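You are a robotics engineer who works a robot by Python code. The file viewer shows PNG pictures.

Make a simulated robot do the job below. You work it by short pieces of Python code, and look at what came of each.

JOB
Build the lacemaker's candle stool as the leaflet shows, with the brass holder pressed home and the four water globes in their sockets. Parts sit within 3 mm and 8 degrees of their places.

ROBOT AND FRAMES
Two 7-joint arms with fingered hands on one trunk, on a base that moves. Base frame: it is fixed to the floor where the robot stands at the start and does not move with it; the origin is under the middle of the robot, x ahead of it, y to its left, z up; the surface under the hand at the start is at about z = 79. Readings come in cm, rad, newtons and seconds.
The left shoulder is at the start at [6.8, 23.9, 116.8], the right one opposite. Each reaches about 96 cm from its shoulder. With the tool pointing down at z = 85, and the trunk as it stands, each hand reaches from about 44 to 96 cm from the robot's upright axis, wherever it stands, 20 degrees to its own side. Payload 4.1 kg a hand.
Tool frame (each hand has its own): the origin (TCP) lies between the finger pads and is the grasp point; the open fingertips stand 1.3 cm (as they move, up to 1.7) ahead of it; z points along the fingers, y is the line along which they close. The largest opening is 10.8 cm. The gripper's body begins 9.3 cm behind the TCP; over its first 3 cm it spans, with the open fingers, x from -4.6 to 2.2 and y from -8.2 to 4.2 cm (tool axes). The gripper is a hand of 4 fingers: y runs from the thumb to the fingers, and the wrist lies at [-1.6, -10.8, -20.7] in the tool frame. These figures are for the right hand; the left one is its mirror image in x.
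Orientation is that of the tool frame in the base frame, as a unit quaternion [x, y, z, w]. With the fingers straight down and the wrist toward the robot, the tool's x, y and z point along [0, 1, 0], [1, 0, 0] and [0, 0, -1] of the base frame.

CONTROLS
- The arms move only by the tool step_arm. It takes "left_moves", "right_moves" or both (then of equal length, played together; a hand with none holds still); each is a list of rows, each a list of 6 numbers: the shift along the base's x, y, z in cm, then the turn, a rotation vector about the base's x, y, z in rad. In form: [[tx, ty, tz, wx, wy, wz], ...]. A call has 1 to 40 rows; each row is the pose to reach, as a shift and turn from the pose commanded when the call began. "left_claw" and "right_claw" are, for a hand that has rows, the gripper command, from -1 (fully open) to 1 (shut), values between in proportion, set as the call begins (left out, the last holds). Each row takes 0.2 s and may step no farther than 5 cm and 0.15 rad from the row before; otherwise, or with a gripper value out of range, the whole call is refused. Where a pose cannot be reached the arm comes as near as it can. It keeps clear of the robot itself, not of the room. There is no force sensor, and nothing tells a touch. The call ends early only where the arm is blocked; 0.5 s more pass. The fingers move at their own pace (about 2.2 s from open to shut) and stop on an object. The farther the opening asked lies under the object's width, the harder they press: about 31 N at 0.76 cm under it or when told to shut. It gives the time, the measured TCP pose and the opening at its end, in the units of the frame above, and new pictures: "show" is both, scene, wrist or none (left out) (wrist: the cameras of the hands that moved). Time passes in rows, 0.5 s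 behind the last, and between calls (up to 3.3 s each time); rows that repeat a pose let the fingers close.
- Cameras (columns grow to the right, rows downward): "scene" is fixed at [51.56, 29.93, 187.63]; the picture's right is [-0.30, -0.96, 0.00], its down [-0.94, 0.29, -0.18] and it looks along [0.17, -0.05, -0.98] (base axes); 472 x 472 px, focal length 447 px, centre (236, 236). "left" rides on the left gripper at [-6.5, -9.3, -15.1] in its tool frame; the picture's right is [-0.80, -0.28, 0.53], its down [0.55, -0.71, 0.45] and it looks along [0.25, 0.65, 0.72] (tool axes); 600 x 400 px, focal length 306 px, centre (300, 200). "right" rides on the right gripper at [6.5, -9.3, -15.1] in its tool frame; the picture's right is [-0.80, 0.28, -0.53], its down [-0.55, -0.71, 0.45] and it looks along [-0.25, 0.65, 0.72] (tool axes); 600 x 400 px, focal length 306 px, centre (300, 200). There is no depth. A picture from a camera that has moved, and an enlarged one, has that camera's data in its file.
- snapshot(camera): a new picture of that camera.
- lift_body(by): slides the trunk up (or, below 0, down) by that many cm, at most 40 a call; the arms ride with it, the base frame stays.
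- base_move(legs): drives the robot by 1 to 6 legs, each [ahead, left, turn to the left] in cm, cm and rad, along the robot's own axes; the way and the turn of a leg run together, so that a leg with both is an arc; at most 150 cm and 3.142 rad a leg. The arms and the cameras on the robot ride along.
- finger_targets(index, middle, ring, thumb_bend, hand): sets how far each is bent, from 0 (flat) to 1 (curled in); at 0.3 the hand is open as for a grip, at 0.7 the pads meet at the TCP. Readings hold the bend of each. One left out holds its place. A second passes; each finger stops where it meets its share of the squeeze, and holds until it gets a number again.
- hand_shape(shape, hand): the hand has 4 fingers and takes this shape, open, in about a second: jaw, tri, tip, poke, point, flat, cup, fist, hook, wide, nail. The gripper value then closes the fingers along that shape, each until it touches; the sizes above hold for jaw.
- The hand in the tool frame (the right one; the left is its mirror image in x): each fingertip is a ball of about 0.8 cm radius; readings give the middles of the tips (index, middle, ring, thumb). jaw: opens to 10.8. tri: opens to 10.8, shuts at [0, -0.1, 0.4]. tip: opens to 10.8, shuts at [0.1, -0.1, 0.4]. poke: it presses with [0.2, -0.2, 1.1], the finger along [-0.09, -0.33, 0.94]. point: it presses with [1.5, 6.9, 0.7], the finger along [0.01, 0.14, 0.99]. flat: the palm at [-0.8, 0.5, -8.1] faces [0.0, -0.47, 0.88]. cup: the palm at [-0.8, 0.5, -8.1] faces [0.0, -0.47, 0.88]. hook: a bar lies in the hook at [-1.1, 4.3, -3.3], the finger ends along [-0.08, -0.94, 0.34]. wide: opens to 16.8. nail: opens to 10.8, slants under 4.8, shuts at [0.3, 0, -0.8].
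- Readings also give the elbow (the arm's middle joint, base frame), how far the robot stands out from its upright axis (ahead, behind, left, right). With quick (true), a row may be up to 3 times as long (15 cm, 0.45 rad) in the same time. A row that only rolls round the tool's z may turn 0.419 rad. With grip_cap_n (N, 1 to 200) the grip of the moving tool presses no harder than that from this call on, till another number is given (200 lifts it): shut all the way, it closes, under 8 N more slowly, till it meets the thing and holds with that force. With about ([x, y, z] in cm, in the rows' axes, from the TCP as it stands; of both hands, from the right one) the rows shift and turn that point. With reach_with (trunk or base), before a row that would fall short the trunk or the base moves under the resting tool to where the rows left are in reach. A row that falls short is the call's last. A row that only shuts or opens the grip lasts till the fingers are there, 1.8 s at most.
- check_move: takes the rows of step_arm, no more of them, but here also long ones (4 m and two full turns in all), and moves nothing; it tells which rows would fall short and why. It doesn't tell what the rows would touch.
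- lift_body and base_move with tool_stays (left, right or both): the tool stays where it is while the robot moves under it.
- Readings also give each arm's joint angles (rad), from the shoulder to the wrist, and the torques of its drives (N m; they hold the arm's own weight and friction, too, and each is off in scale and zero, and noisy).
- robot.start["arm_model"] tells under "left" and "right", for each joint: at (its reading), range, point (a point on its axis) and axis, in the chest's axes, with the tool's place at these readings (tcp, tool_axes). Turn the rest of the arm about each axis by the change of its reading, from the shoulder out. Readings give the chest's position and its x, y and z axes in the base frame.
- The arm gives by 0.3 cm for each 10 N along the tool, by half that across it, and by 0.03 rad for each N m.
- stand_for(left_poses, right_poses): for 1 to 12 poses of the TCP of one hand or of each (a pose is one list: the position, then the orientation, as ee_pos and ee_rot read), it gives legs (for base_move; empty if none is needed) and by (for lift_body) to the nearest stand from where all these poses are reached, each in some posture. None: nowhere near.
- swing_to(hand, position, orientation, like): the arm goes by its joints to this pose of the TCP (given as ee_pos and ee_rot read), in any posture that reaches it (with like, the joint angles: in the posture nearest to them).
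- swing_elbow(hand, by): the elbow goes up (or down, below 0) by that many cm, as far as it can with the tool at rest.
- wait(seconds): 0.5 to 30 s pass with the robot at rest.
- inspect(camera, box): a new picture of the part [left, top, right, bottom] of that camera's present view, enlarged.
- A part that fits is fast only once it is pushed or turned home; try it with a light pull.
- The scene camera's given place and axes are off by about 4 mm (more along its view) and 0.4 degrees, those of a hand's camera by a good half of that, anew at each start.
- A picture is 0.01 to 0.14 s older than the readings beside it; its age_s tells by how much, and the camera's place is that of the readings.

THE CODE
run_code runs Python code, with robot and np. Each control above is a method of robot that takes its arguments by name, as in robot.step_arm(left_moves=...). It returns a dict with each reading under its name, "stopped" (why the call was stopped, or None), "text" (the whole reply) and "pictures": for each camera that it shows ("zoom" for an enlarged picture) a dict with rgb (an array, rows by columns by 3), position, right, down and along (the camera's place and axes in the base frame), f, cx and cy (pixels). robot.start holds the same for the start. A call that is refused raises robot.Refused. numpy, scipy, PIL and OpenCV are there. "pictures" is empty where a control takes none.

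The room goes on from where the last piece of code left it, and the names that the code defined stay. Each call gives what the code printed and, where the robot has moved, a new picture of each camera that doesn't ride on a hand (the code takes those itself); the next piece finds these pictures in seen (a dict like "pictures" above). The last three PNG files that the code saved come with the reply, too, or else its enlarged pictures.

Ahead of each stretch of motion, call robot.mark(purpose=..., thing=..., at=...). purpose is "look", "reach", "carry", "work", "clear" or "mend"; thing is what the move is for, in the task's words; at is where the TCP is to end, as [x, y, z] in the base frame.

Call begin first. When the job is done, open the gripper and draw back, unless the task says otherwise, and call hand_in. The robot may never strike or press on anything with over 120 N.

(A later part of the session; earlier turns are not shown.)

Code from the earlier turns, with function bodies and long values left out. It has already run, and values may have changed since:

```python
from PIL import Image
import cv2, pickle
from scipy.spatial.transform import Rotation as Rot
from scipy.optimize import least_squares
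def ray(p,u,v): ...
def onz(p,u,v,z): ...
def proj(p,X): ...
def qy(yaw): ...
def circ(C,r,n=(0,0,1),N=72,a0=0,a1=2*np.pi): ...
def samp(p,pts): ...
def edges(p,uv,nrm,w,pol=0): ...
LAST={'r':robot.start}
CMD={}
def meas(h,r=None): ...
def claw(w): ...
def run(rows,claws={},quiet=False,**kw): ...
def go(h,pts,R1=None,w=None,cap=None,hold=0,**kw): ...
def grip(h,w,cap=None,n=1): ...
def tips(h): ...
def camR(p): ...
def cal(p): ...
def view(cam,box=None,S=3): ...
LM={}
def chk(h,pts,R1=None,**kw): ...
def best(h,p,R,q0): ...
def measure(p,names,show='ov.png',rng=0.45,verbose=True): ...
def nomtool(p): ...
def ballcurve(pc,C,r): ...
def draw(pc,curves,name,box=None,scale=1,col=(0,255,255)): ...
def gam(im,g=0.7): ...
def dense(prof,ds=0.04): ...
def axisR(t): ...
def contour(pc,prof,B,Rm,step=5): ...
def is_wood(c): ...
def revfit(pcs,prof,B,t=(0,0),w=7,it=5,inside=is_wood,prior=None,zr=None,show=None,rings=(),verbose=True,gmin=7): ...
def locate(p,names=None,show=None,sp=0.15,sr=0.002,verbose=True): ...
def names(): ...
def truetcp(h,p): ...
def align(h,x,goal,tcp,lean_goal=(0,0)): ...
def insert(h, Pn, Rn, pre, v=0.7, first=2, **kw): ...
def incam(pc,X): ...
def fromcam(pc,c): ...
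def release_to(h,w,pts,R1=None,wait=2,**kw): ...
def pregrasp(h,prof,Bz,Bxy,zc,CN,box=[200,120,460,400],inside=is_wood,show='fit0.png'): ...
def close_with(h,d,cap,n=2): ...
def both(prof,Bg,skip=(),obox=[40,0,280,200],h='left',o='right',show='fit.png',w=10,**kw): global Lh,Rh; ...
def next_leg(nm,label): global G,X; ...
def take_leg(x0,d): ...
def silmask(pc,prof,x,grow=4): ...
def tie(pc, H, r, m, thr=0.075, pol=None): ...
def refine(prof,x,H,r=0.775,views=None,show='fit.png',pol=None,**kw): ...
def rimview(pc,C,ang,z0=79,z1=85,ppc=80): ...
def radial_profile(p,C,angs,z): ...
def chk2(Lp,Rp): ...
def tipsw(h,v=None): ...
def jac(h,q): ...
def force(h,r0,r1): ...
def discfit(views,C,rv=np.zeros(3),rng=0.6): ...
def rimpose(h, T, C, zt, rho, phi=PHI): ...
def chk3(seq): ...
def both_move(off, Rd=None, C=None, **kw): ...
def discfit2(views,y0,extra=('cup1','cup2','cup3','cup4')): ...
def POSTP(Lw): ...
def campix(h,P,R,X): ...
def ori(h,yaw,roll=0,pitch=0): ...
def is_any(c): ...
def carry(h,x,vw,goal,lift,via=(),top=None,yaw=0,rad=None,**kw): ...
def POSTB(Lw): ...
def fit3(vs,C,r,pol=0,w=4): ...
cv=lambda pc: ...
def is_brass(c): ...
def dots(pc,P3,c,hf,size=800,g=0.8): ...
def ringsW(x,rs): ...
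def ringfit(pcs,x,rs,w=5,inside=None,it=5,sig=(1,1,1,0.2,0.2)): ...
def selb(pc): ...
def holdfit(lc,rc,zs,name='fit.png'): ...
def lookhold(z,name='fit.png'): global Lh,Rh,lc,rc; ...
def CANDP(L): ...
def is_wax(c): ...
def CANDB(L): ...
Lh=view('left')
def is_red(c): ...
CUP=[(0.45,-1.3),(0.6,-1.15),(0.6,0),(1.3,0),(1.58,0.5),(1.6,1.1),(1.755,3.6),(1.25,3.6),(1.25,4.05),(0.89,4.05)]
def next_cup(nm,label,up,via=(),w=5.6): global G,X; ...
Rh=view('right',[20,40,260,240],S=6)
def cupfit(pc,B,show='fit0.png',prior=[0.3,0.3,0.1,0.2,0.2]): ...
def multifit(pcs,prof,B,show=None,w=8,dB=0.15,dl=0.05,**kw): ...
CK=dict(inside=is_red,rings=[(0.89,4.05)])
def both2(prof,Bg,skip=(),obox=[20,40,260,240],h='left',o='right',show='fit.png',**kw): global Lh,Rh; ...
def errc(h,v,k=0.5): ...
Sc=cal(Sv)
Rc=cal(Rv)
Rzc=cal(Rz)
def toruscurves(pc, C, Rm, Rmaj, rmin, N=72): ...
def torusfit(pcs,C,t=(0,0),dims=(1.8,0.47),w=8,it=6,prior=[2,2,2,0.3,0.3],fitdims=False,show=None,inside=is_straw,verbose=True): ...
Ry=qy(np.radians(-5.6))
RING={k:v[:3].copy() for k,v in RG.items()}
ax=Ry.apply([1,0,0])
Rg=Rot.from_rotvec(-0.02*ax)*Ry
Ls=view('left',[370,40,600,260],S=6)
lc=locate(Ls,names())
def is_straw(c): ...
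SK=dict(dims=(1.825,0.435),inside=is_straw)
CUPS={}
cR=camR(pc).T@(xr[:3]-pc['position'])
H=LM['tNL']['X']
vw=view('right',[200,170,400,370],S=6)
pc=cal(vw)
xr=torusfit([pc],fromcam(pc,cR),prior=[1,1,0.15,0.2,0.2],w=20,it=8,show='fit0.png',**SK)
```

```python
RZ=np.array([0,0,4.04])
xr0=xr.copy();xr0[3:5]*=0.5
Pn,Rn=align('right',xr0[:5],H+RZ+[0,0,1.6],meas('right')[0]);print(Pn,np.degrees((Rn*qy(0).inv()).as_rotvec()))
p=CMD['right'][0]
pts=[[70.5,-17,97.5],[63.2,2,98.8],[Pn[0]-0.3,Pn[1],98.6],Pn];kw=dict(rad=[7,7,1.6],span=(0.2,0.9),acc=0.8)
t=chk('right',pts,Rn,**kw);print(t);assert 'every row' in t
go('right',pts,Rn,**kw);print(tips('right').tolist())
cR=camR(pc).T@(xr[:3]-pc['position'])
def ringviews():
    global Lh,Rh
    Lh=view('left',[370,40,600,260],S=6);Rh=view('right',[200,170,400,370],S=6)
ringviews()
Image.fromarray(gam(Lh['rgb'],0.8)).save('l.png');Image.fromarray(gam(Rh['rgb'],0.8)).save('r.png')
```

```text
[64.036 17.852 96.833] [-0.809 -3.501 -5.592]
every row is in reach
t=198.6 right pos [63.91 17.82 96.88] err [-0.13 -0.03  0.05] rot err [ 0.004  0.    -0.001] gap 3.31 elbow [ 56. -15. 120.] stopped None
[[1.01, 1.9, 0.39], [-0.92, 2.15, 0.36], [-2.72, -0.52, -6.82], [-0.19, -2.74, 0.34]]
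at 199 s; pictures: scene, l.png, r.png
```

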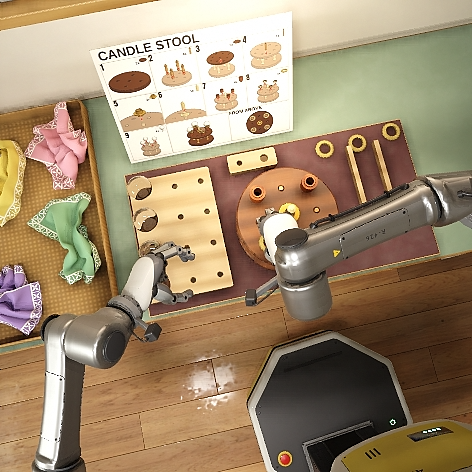

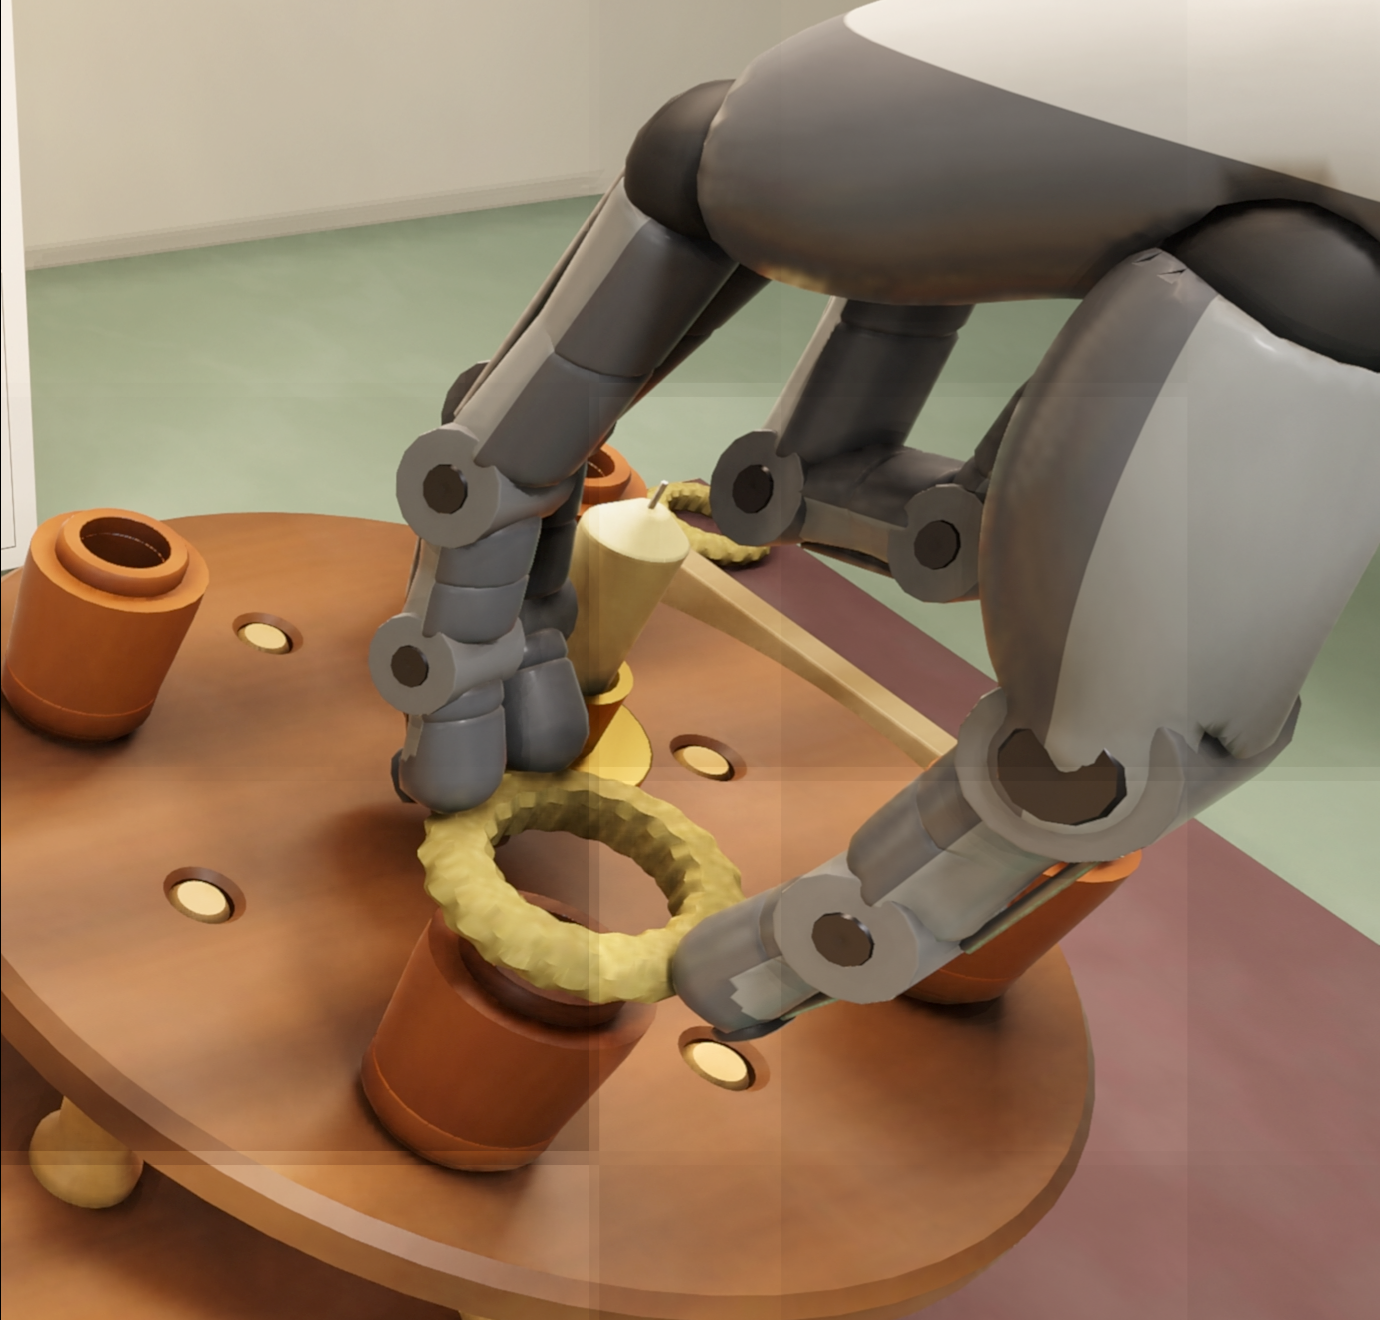

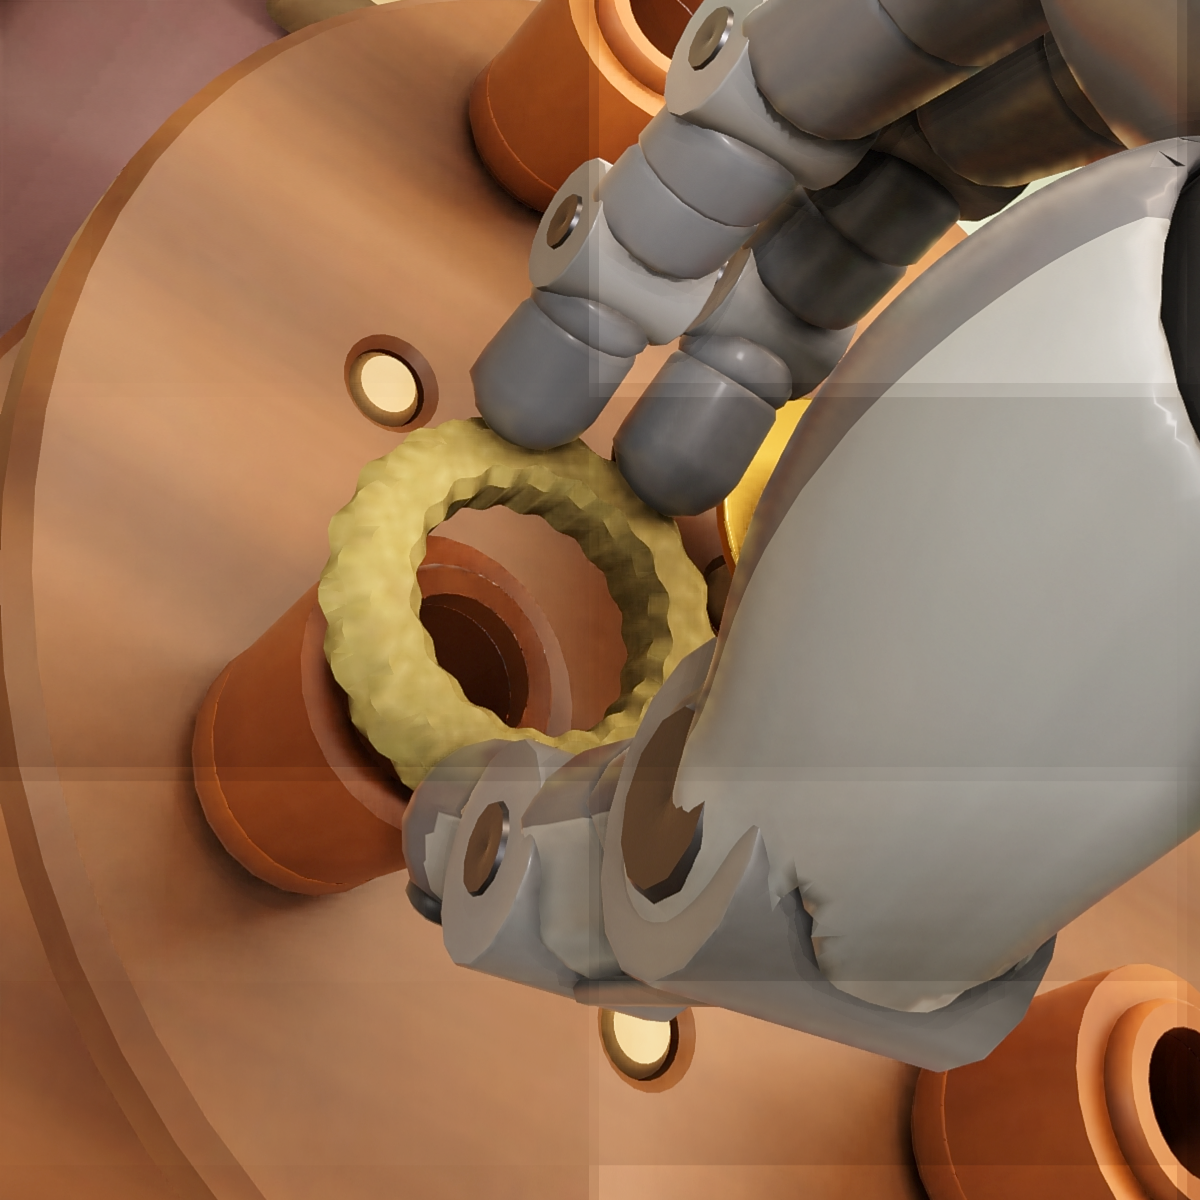

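```python
def cupmask(pc,xr,g=0.12):
    m=np.zeros(pc['rgb'].shape[:2],np.uint8);Rm=axisR(xr[3:5])
    for P in circ([0,0,0],1.825,N=60)@Rm.T+xr[:3]:
        cv2.fillConvexPoly(m,cv2.convexHull(np.round(proj(pc,ballcurve(pc,P,0.5+g))).astype(np.int32)),1)
    return lambda uv: m[np.clip(uv[:,1].astype(int),0,m.shape[0]-1),np.clip(uv[:,0].astype(int),0,m.shape[1]-1)]==0
def tiecup(v,H,mask=None,show=None,w=9):
    pc=cal(v)
    if mask is not None: pc['mask']=mask(pc)
    xx,_=revfit([pc],CUP[3:],H,prior=[1,1,0.003,0.002,0.002],w=w,it=6,show=show,verbose=False,**CK)
    pc.pop('mask',None);pc['position']=pc['position']+H-xx[:3];print('tie',v['cam'],np.round(H-xx[:3],2));return pc
def ringmeas(H,guess,show='fit.png'):
    g=np.r_[guess[:3],0,0]
    pl=tiecup(Lh,H,lambda pc:cupmask(pc,g));pr=tiecup(Rh,H,lambda pc:cupmask(pc,g))
    x=torusfit([pl,pr],guess[:3],guess[3:5],w=16,it=8,**SK)
    pl=tiecup(Lh,H,lambda pc:cupmask(pc,x),show='c1.png');pr=tiecup(Rh,H,lambda pc:cupmask(pc,x),show='c2.png')
    x=torusfit([pl,pr],x[:3],x[3:5],w=8,it=6,show=show,**SK)
    a=np.vstack([np.hstack([np.array(Image.open('c1.png')),np.array(Image.open('c2.png'))]),np.array(Image.open(show))]);Image.fromarray(a).save(show)
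    import os;os.remove('c1.png');os.remove('c2.png')
    print('offset',np.round(x[:3]-H-RZ,2));return x[:5]
xr=ringmeas(H,np.r_[fromcam(cal(Rh),cR),0.1,0])
```

```text
tie left [ 0.12 -0.16  0.  ]
tie right [ 0.03  0.   -0.  ]
C [63.95 17.78 95.87] lean [0.9 3.3] dims [1.825 0.435] n 113 med 1.27 sd [0.   0.01 0.01 0.2  0.13]
tie left [ 0.12 -0.16  0.  ]
tie right [ 0.03  0.   -0.  ]
C [63.95 17.78 95.87] lean [1.  3.3] dims [1.825 0.435] n 113 med 1.30 sd [0.   0.01 0.01 0.2  0.13]
offset [ 0.3  -0.04  1.35]
at 199 s; pictures: fit.png
```

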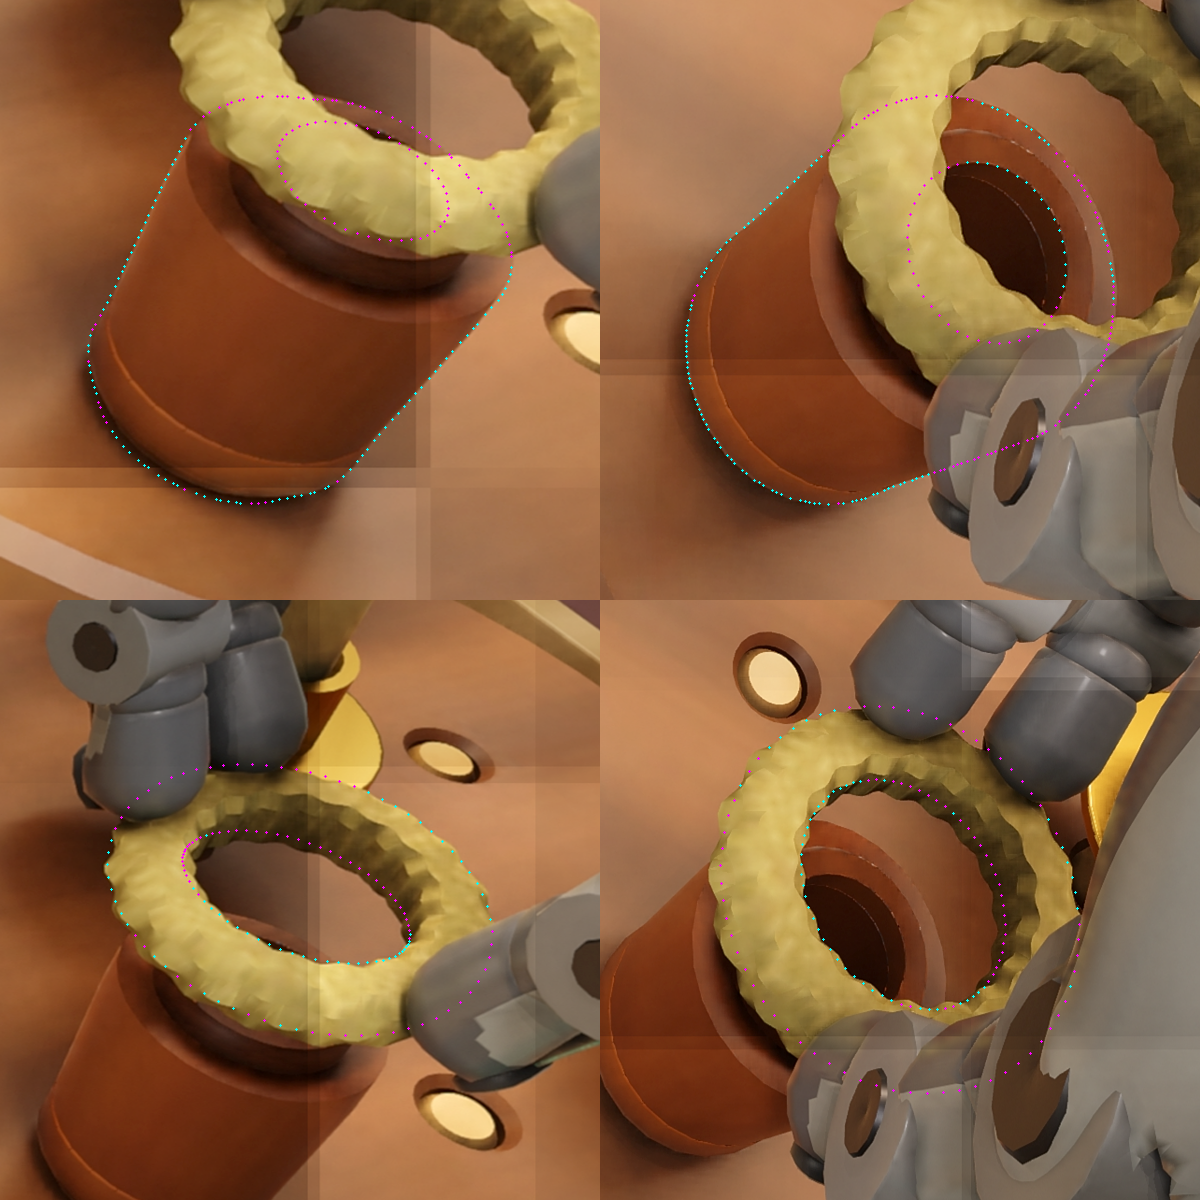

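```python
def strawpc(pc):
    c=cv2.GaussianBlur(pc['rgb'].astype(np.float32),(0,0),1.0);R_,G_,B_=c[...,0],c[...,1],c[...,2]
    hue=(G_-B_)/np.maximum(R_-B_,4);sat=(R_-B_)/(R_+6)
    m=np.clip((hue-0.58)/0.14,0,1)*np.clip((sat-0.22)/0.1,0,1)
    q={k:pc[k] for k in('position','right','down','along','f','cx','cy')};q['rgb']=np.repeat((m*255).astype(np.uint8)[...,None],3,2);q['orig']=pc['rgb']
    q['grey']=(sat<0.27)
    return q
def ringcurves(pc,C,Rm,dims,N=72):
    Rmaj,hw,hh,cr=dims
    o=Rm.T@(np.array(pc['position'])-C);t=np.linspace(0,2*np.pi,N,endpoint=False)
    er=np.stack([np.cos(t),np.sin(t),0*t],1);ez=np.array([0,0,1.]);Ms=[];Ns=[]
    for s in(-1,1):
        c=Rmaj*er
        for it in range(3):
            v=o-c;a=(v*er).sum(1);b=v[:,2];an=np.arctan2(b,a)+s*np.arccos(np.clip(cr/np.hypot(a,b),-1,1))
            c=(Rmaj+np.tanh(6*np.cos(an))*(hw-cr))[:,None]*er+(np.tanh(6*np.sin(an))*(hh-cr))[:,None]*ez
        n=np.cos(an)[:,None]*er+np.sin(an)[:,None]*ez;Ms.append(c+cr*n);Ns.append(n)
    M=np.vstack(Ms);n=np.vstack(Ns);W=M@Rm.T+C
    uv=proj(pc,W);nr=proj(pc,W+0.02*n@Rm.T)-uv;nr/=np.linalg.norm(nr,axis=1)[:,None]
    return M,nr
RD=[1.825,0.435,0.48,0.3]
def rfit(pcs,C,t=(0,0),w=14,it=7,prior=[2,2,2,0.3,0.3],dsig=1e-4,show=None,verbose=True):
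    pcs=[strawpc(p) for p in pcs]
    x=np.r_[np.array(C,float),t,RD];x0=x.copy();sig=np.r_[prior,[dsig]*4]
    for i in range(it):
        data=[]
        for pc in pcs:
            Rm=axisR(x[3:5]);M,nr=ringcurves(pc,x[:3],Rm,x[5:]);uv=proj(pc,M@Rm.T+x[:3]);H_,W_=pc['rgb'].shape[:2]
            e,G=edges(pc,uv,nr,max(w*0.75**i,6.0),pol=-1)
            q=np.clip(np.round(e+6*nr).astype(int),0,[W_-1,H_-1])
            ok=(uv[:,0]>4)&(uv[:,1]>4)&(uv[:,0]<W_-4)&(uv[:,1]<H_-4)&(samp(pc,e-3.5*nr)[...,0]>150)&(samp(pc,e+4*nr)[...,0]<100)&~pc['grey'][q[:,1],q[:,0]]
            data.append((pc,nr,e,1.0*ok))
        def f(x):
            Rm=axisR(x[3:5]);return np.concatenate([Wt*((proj(pc,ringcurves(pc,x[:3],Rm,x[5:])[0]@Rm.T+x[:3])-e)*nr).sum(1) for pc,nr,e,Wt in data])
        def g(x):
            r=f(x);s=max(6.0*0.75**i,3);return np.r_[np.sign(r)*s*np.sqrt(np.log1p((r/s)**2))/2.5,(x-x0)/sig]
        res=least_squares(g,x,x_scale=[1,1,1,.2,.2,1,1,1,1]);x=res.x
    r=f(x);Wall=np.concatenate([d_[3] for d_ in data]);cov=np.linalg.inv(res.jac.T@res.jac)
    if verbose: print('C',np.round(x[:3],2),'lean',np.round(np.degrees(x[3:5]),1),'dims',np.round(x[5:],3),'n',int((Wall>0.5).sum()),'med %.2f'%np.median(np.abs(r[Wall>0.5])),'sd',np.round(np.sqrt(np.diag(cov))[:5]*[1,1,1,57,57],2))
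    if show:
        tiles=[]
        for pc,nr,e,Wt in data:
            Rm=axisR(x[3:5]);uv=proj(pc,ringcurves(pc,x[:3],Rm,x[5:])[0]@Rm.T+x[:3]);c=(uv.min(0)+uv.max(0))/2;hf=(uv.max(0)-uv.min(0)).max()/2*1.5+10;sc=300/hf
            im=gam(cv2.warpAffine(pc['orig'],np.array([[sc,0,300-c[0]*sc+0.5*sc-0.5],[0,sc,300-c[1]*sc+0.5*sc-0.5]]),(600,600),flags=cv2.INTER_CUBIC),0.9)
            for q,ww in zip((uv-c)*sc+299.5,Wt): cv2.circle(im,(int(round(q[0])),int(round(q[1]))),1,(0,255,255) if ww>0.5 else (255,0,255),-1)
            tiles.append(im)
        Image.fromarray(np.hstack(tiles)).save(show)
    return x
pl=tiecup(Lh,H,lambda pc:cupmask(pc,xr));pr=tiecup(Rh,H,lambda pc:cupmask(pc,xr))
xx=rfit([pl,pr],xr[:3],xr[3:5],dsig=0.1,show='fit.png');print(xx[:3]-H-RZ)
x4=rfit([Sc,Rzc],RING['r4'],prior=[1,1,1,1e-3,1e-3],dsig=0.1,show='fit0.png')
```

```text
tie left [ 0.12 -0.16  0.  ]
tie right [ 0.03  0.   -0.  ]
C [63.86 17.86 95.91] lean [-0.1  3.6] dims [1.783 0.448 0.359 0.247] n 136 med 1.51 sd [0.01 0.01 0.01 0.49 0.36]
[0.203 0.041 1.381]
C [ 71.49 -20.13  80.36] lean [-0. -0.] dims [1.822 0.458 0.346 0.394] n 247 med 0.76 sd [0.01 0.01 0.03 0.06 0.06]
at 199 s; pictures: fit.png, fit0.png
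```

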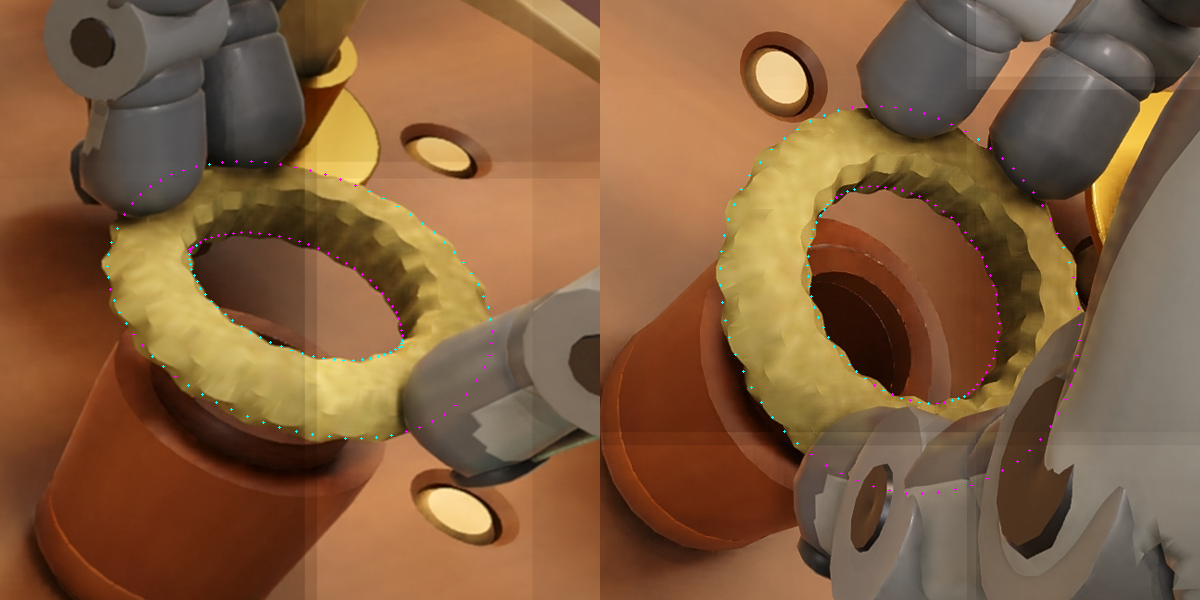

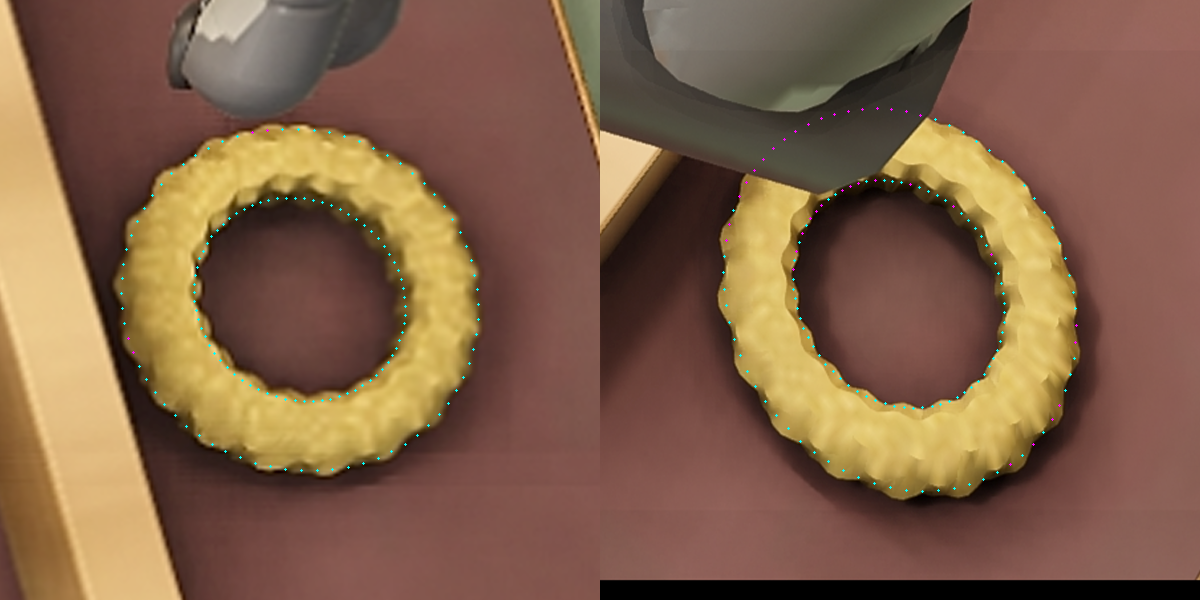

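```python
RD=[1.8,0.45,0.355,0.28];RZ=np.array([0,0,3.96])
xr=rfit([pl,pr],xx[:3],xx[3:5])[:5];print(xr[:3]-H-RZ)
Pn,Rn=align('right',xr,H+RZ+[0,0,0.0],meas('right')[0])
r0=LAST['r']
r1=insert('right',Pn,Rn,0.9,v=0.3,first=2);print(force('right',r0,r1),tips('right').tolist())
def ringmeas(H,guess,show='fit.png'):
    g=np.array(guess,float)
    pl=tiecup(Lh,H,lambda pc:cupmask(pc,g));pr=tiecup(Rh,H,lambda pc:cupmask(pc,g))
    x=rfit([pl,pr],g[:3],g[3:5],w=24,it=9,show=show)
    print('offset',np.round(x[:3]-H-RZ,2));return x[:5]
ringviews();xr=ringmeas(H,np.r_[H+RZ,0,0])
```

```text
C [63.88 17.84 95.91] lean [-0.5  3.4] dims [1.8   0.45  0.355 0.28 ] n 135 med 1.50 sd [0.01 0.01 0.01 0.47 0.27]
[0.224 0.019 1.463]
t=200.1 right pos [63.77 17.81 95.79] err [-0.05  0.03  0.42] rot err [ 0.004 -0.001 -0.004] gap 2.72 elbow [ 56. -17. 119.] stopped None
[-0.84   0.912 -9.333] [[0.88, 1.62, 0.44], [-0.99, 2.11, 0.53], [-2.71, -0.57, -6.93], [-0.22, -2.45, 0.3]]
tie left [ 0.15 -0.19  0.  ]
tie right [ 0.11  0.05 -0.  ]
C [63.64 17.75 94.69] lean [ 1.2 -1.8] dims [1.8   0.45  0.355 0.28 ] n 119 med 1.45 sd [0.01 0.01 0.01 0.41 0.28]
offset [-0.01 -0.06  0.25]
at 200 s; pictures: scene, fit.png
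```

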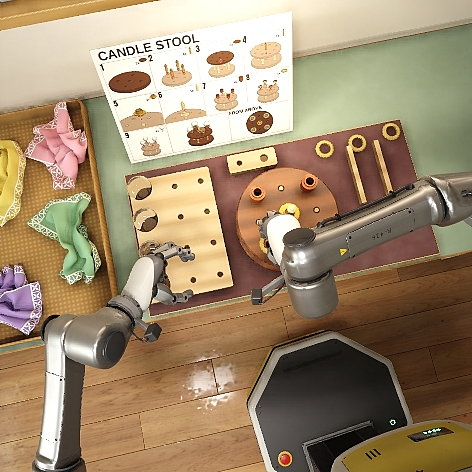

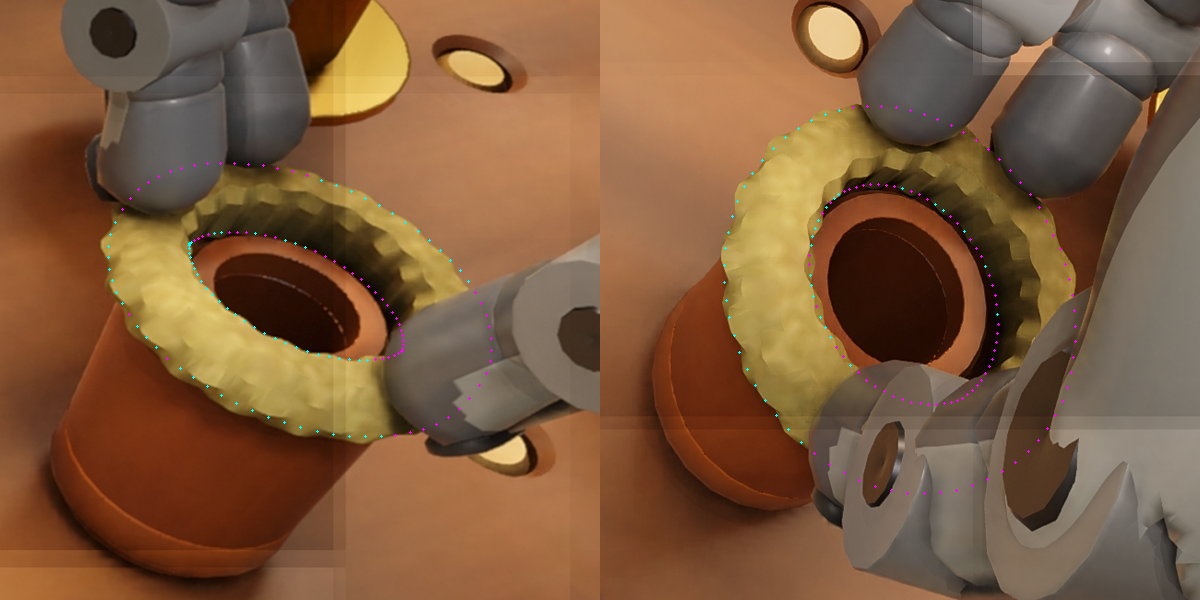

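```python
pl=tiecup(Lh,H,lambda pc:cupmask(pc,xr));pr=tiecup(Rh,H,lambda pc:cupmask(pc,xr))
cur=[circ(H+[0,0,4.05],0.89),circ(H+[0,0,4.05],1.25),circ(H+[0,0,3.6],1.755)]
tw=tipsw('right')+[0.11,0.05,0]
ims=[]
for p_ in (pl,pr):
    c=proj(p_,H+[0,0,4]);ims.append(dots(p_,cur+[np.vstack([ballcurve(p_,t_,0.8) for t_ in tw[[0,1,3]]])],c,280,size=900))
Image.fromarray(np.hstack(ims)).save('fit.png')
print(tw-xr[:3])
```

```text
tie left [ 0.15 -0.19 -0.  ]
tie right [ 0.11  0.05 -0.  ]
[[ 1.96   0.831  0.779]
 [ 2.261 -1.074  0.619]
 [-0.974 -2.841  7.844]
 [-2.202  0.156  0.667]]
at 200 s; pictures: fit.png
```

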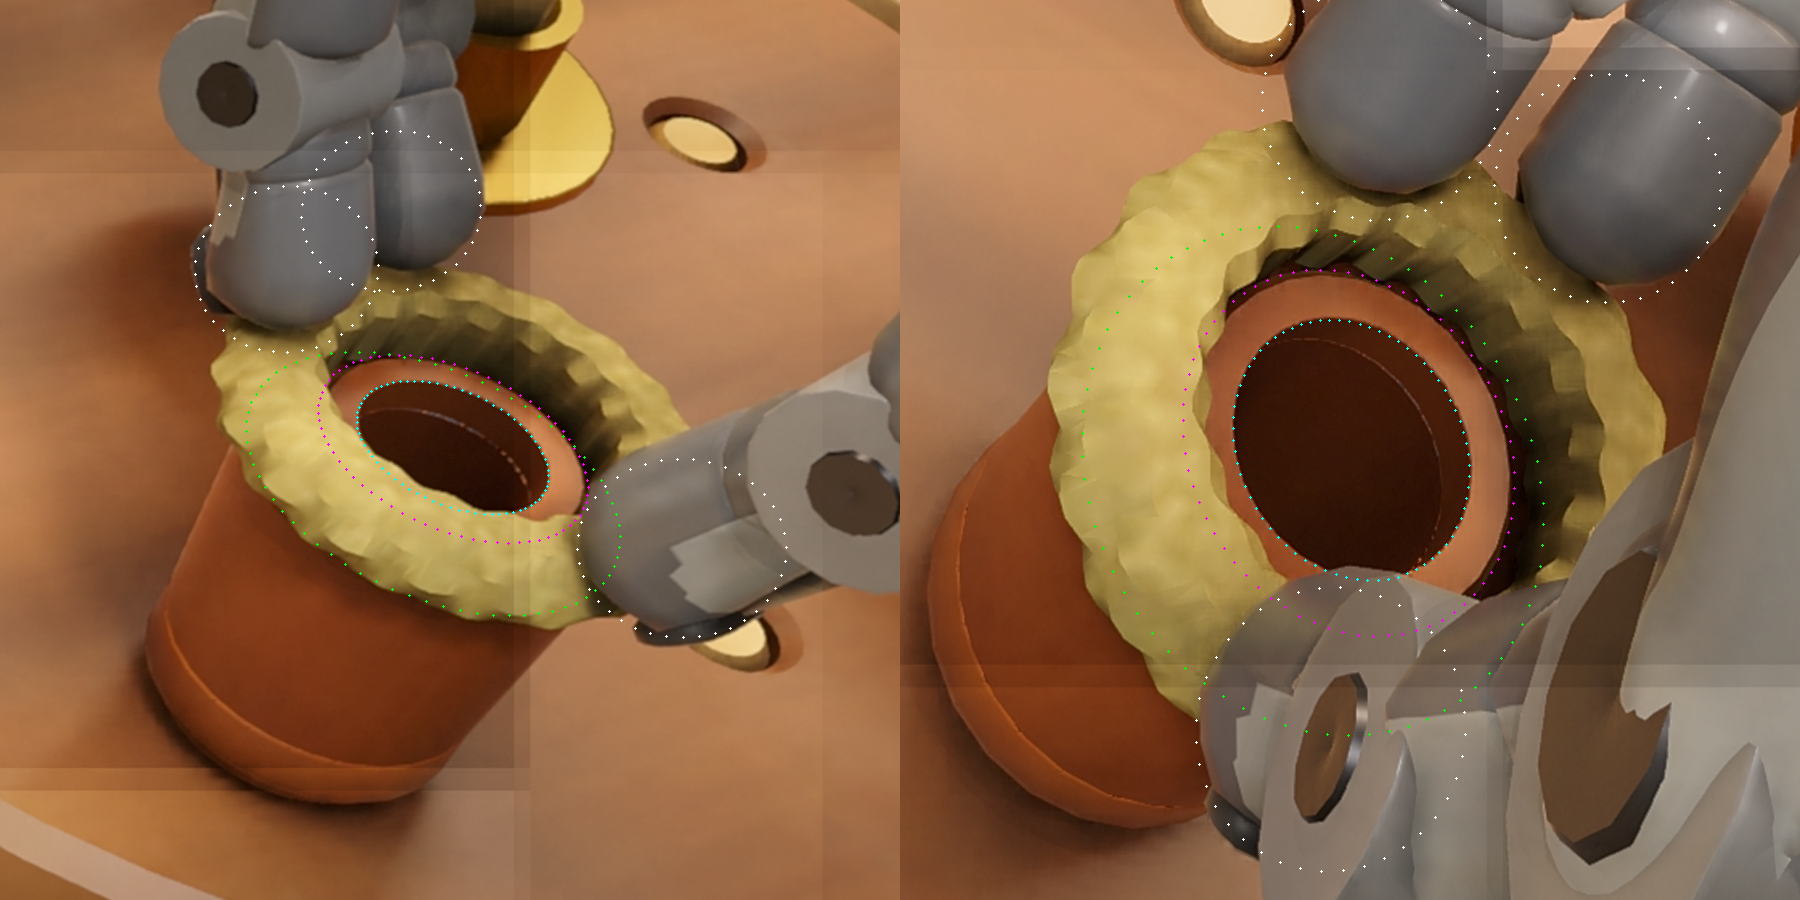

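```python
a=robot.snapshot(camera='left')['pictures']['left']['rgb'];b=robot.snapshot(camera='right')['pictures']['right']['rgb']
Image.fromarray(np.vstack([cv2.resize(a,None,fx=2,fy=2),cv2.resize(b,None,fx=2,fy=2)])).save('v.png')
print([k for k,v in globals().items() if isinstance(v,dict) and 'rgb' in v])
import os;print(os.listdir('.'))
```

```text
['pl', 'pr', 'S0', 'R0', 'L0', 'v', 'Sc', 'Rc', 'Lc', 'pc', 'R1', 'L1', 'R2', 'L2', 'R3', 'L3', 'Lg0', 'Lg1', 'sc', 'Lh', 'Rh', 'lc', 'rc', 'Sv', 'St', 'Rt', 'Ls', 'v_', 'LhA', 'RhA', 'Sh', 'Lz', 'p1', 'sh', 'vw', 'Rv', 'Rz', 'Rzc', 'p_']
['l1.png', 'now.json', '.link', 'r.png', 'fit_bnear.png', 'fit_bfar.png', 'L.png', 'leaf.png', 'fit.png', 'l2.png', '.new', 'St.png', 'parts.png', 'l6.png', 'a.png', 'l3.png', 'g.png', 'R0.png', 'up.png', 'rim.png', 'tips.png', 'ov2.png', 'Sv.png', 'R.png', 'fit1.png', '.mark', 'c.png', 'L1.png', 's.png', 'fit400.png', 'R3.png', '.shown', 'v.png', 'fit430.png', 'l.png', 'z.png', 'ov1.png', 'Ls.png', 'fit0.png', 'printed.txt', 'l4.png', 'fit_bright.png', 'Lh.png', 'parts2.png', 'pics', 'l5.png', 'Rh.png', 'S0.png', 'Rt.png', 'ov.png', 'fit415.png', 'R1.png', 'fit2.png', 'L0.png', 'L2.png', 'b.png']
at 200 s; pictures: v.png
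```

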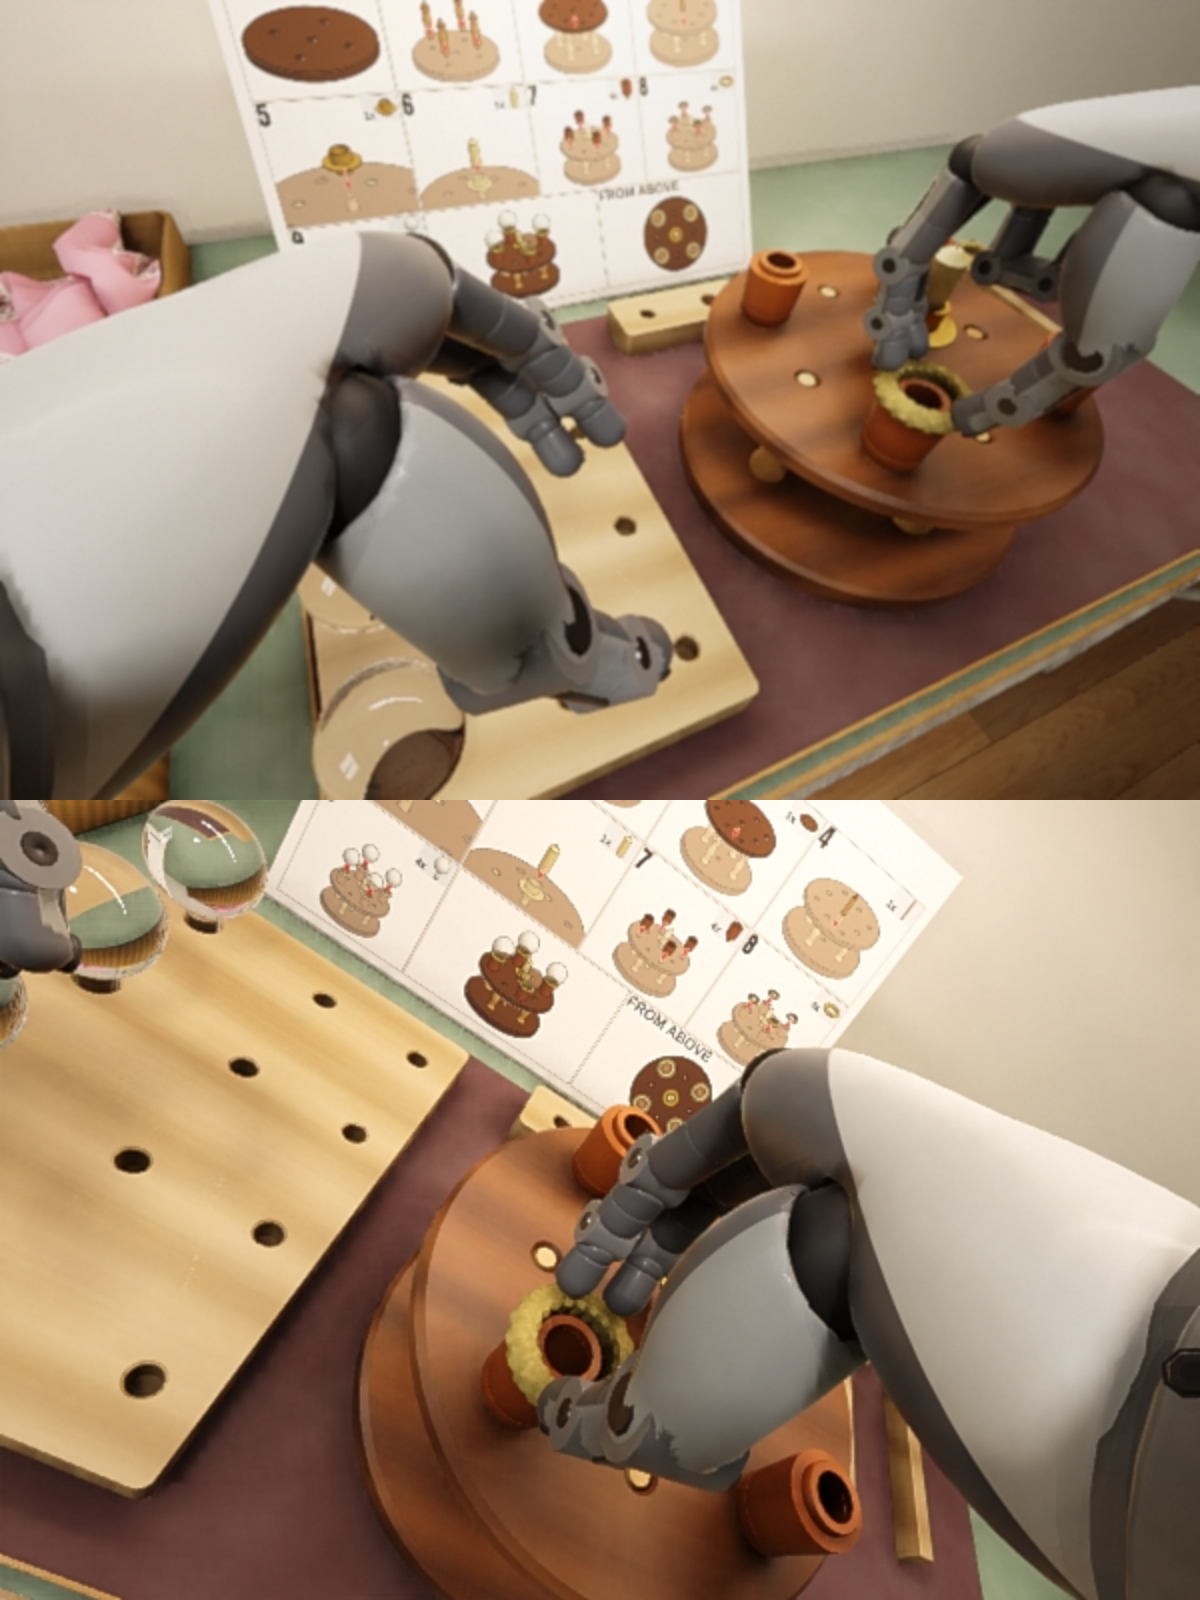

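```python
z=view('right',[228,60,292,124],S=6)['rgb'];z2=view('left',[236,98,290,152],S=6)['rgb']
a=np.hstack([cv2.resize(z,(800,800),interpolation=cv2.INTER_CUBIC),cv2.resize(z2,(800,800),interpolation=cv2.INTER_CUBIC)])
Image.fromarray(a).save('v.png')
# collar profile from the far right cup in the right view, and the left view
Rq=view('right',[370,335,450,400],S=6);pq=cal(Rq);Hq=LM['tNR']['X']
pq=tiecup(Rq,Hq)
cur=[circ(Hq+[0,0,4.05],0.89),circ(Hq+[0,0,4.05],1.25),circ(Hq+[0,0,3.6],1.755),circ(Hq+[0,0,3.6],1.25)]
pl2=tiecup(Ls,H);cur2=[c-Hq+H for c in cur]
Image.fromarray(np.hstack([dots(pq,cur,proj(pq,Hq+[0,0,3.5]),170,size=800),dots(pl2,cur2,proj(pl2,H+[0,0,3.5]),150,size=800)])).save('fit.png')
```

```text
tie right [ 0.04  0.1  -0.  ]
tie left [ 0.08 -0.08 -0.  ]
at 200 s; pictures: v.png, fit.png
```

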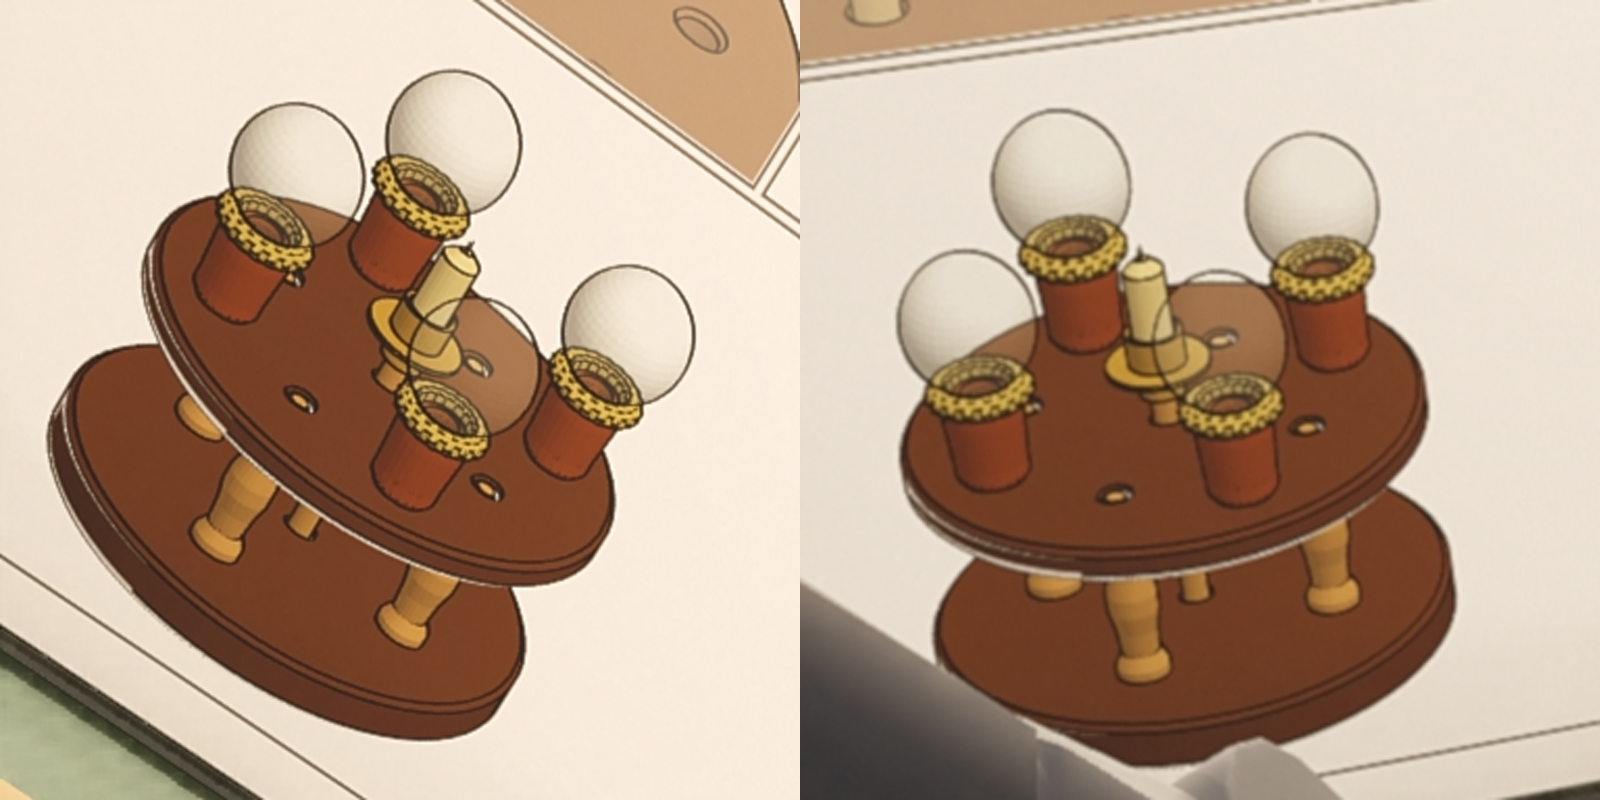

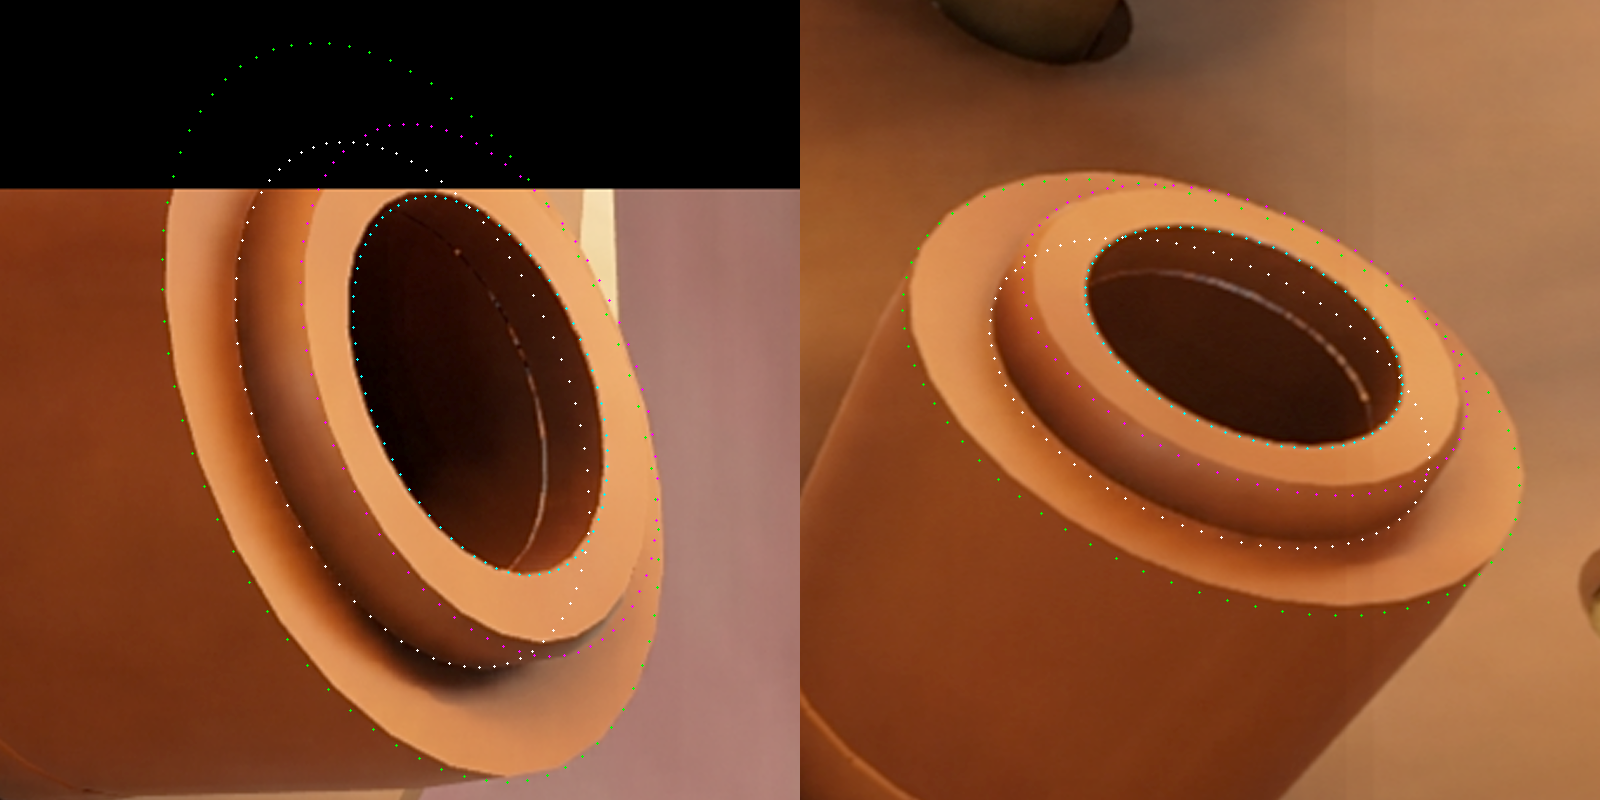

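```python
def crop(pc,c,hf,size=600,g=0.7):
    sc_=size/2/hf;im=gam(cv2.warpAffine(pc['rgb'],np.array([[sc_,0,size/2-c[0]*sc_+0.5*sc_-0.5],[0,sc_,size/2-c[1]*sc_+0.5*sc_-0.5]]),(size,size),flags=cv2.INTER_CUBIC),g);return im
# mat border: fit the yellow line in two views
def linepts(pc,A,B,w=10,N=40):
    P=A+(B-A)*np.linspace(0,1,N)[:,None];uv=proj(pc,P);t=uv[-1]-uv[0];t/=np.linalg.norm(t);n=np.array([-t[1],t[0]])
    s=np.arange(-w,w,0.25);I=samp(pc,uv[:,None,:]+s[None,:,None]*n);y=I[...,0]+0.3*I[...,1]-1.3*I[...,2]
    k=y.argmax(1);return uv+s[k][:,None]*n
def plane(pc,uv):
    D=np.array([ray(pc,a,b)[1] for a,b in uv]);D/=np.linalg.norm(D,axis=1)[:,None];n=np.linalg.svd(D)[2][-1];return n,n@pc['position'],np.abs(D@n).max()*pc['f']
A=onz(Sc,901/1.5,90/1.5,79.9);B=onz(Sc,1070/1.5,655/1.5,79.9);print(A,B)
u1=np.vstack([linepts(Sc,A+(B-A)*0.03,A+(B-A)*0.25,w=6),linepts(Sc,A+(B-A)*0.6,A+(B-A)*0.97,w=6)]);n1,d1,e1=plane(Sc,u1)
u2=linepts(Rc,A+(B-A)*0.45,A+(B-A)*0.9,w=8);n2,d2,e2=plane(Rc,u2)
print(e1,e2,n1,n2)
for xx_ in (72,76,80): print(np.linalg.solve(np.array([n1,n2,[1,0,0]]),[d1,d2,xx_]))
ims=[]
for P in ([67.4,-15.9,80.9],[68.05,-8.9,80.9]):
    ims.append(np.hstack([crop(Sc,proj(Sc,P),50),crop(Rc,proj(Rc,P),60)]));print(proj(Sc,P),proj(Rc,P))
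Image.fromarray(np.vstack(ims)).save('v.png')
```

```text
[ 86.109 -26.094  79.9  ] [ 69.037 -24.508  79.9  ]
0.3769727947536662 1.746840494883238 [ 0.083  0.896 -0.436] [-0.09  -0.992  0.093]
[ 72.    -24.835  79.746]
[ 76.    -25.199  79.757]
[ 80.    -25.562  79.767]
[543.11  526.516] [ 937.173 1114.009]
[377.965 561.447] [792.371 976.75 ]
at 200 s; pictures: v.png
```

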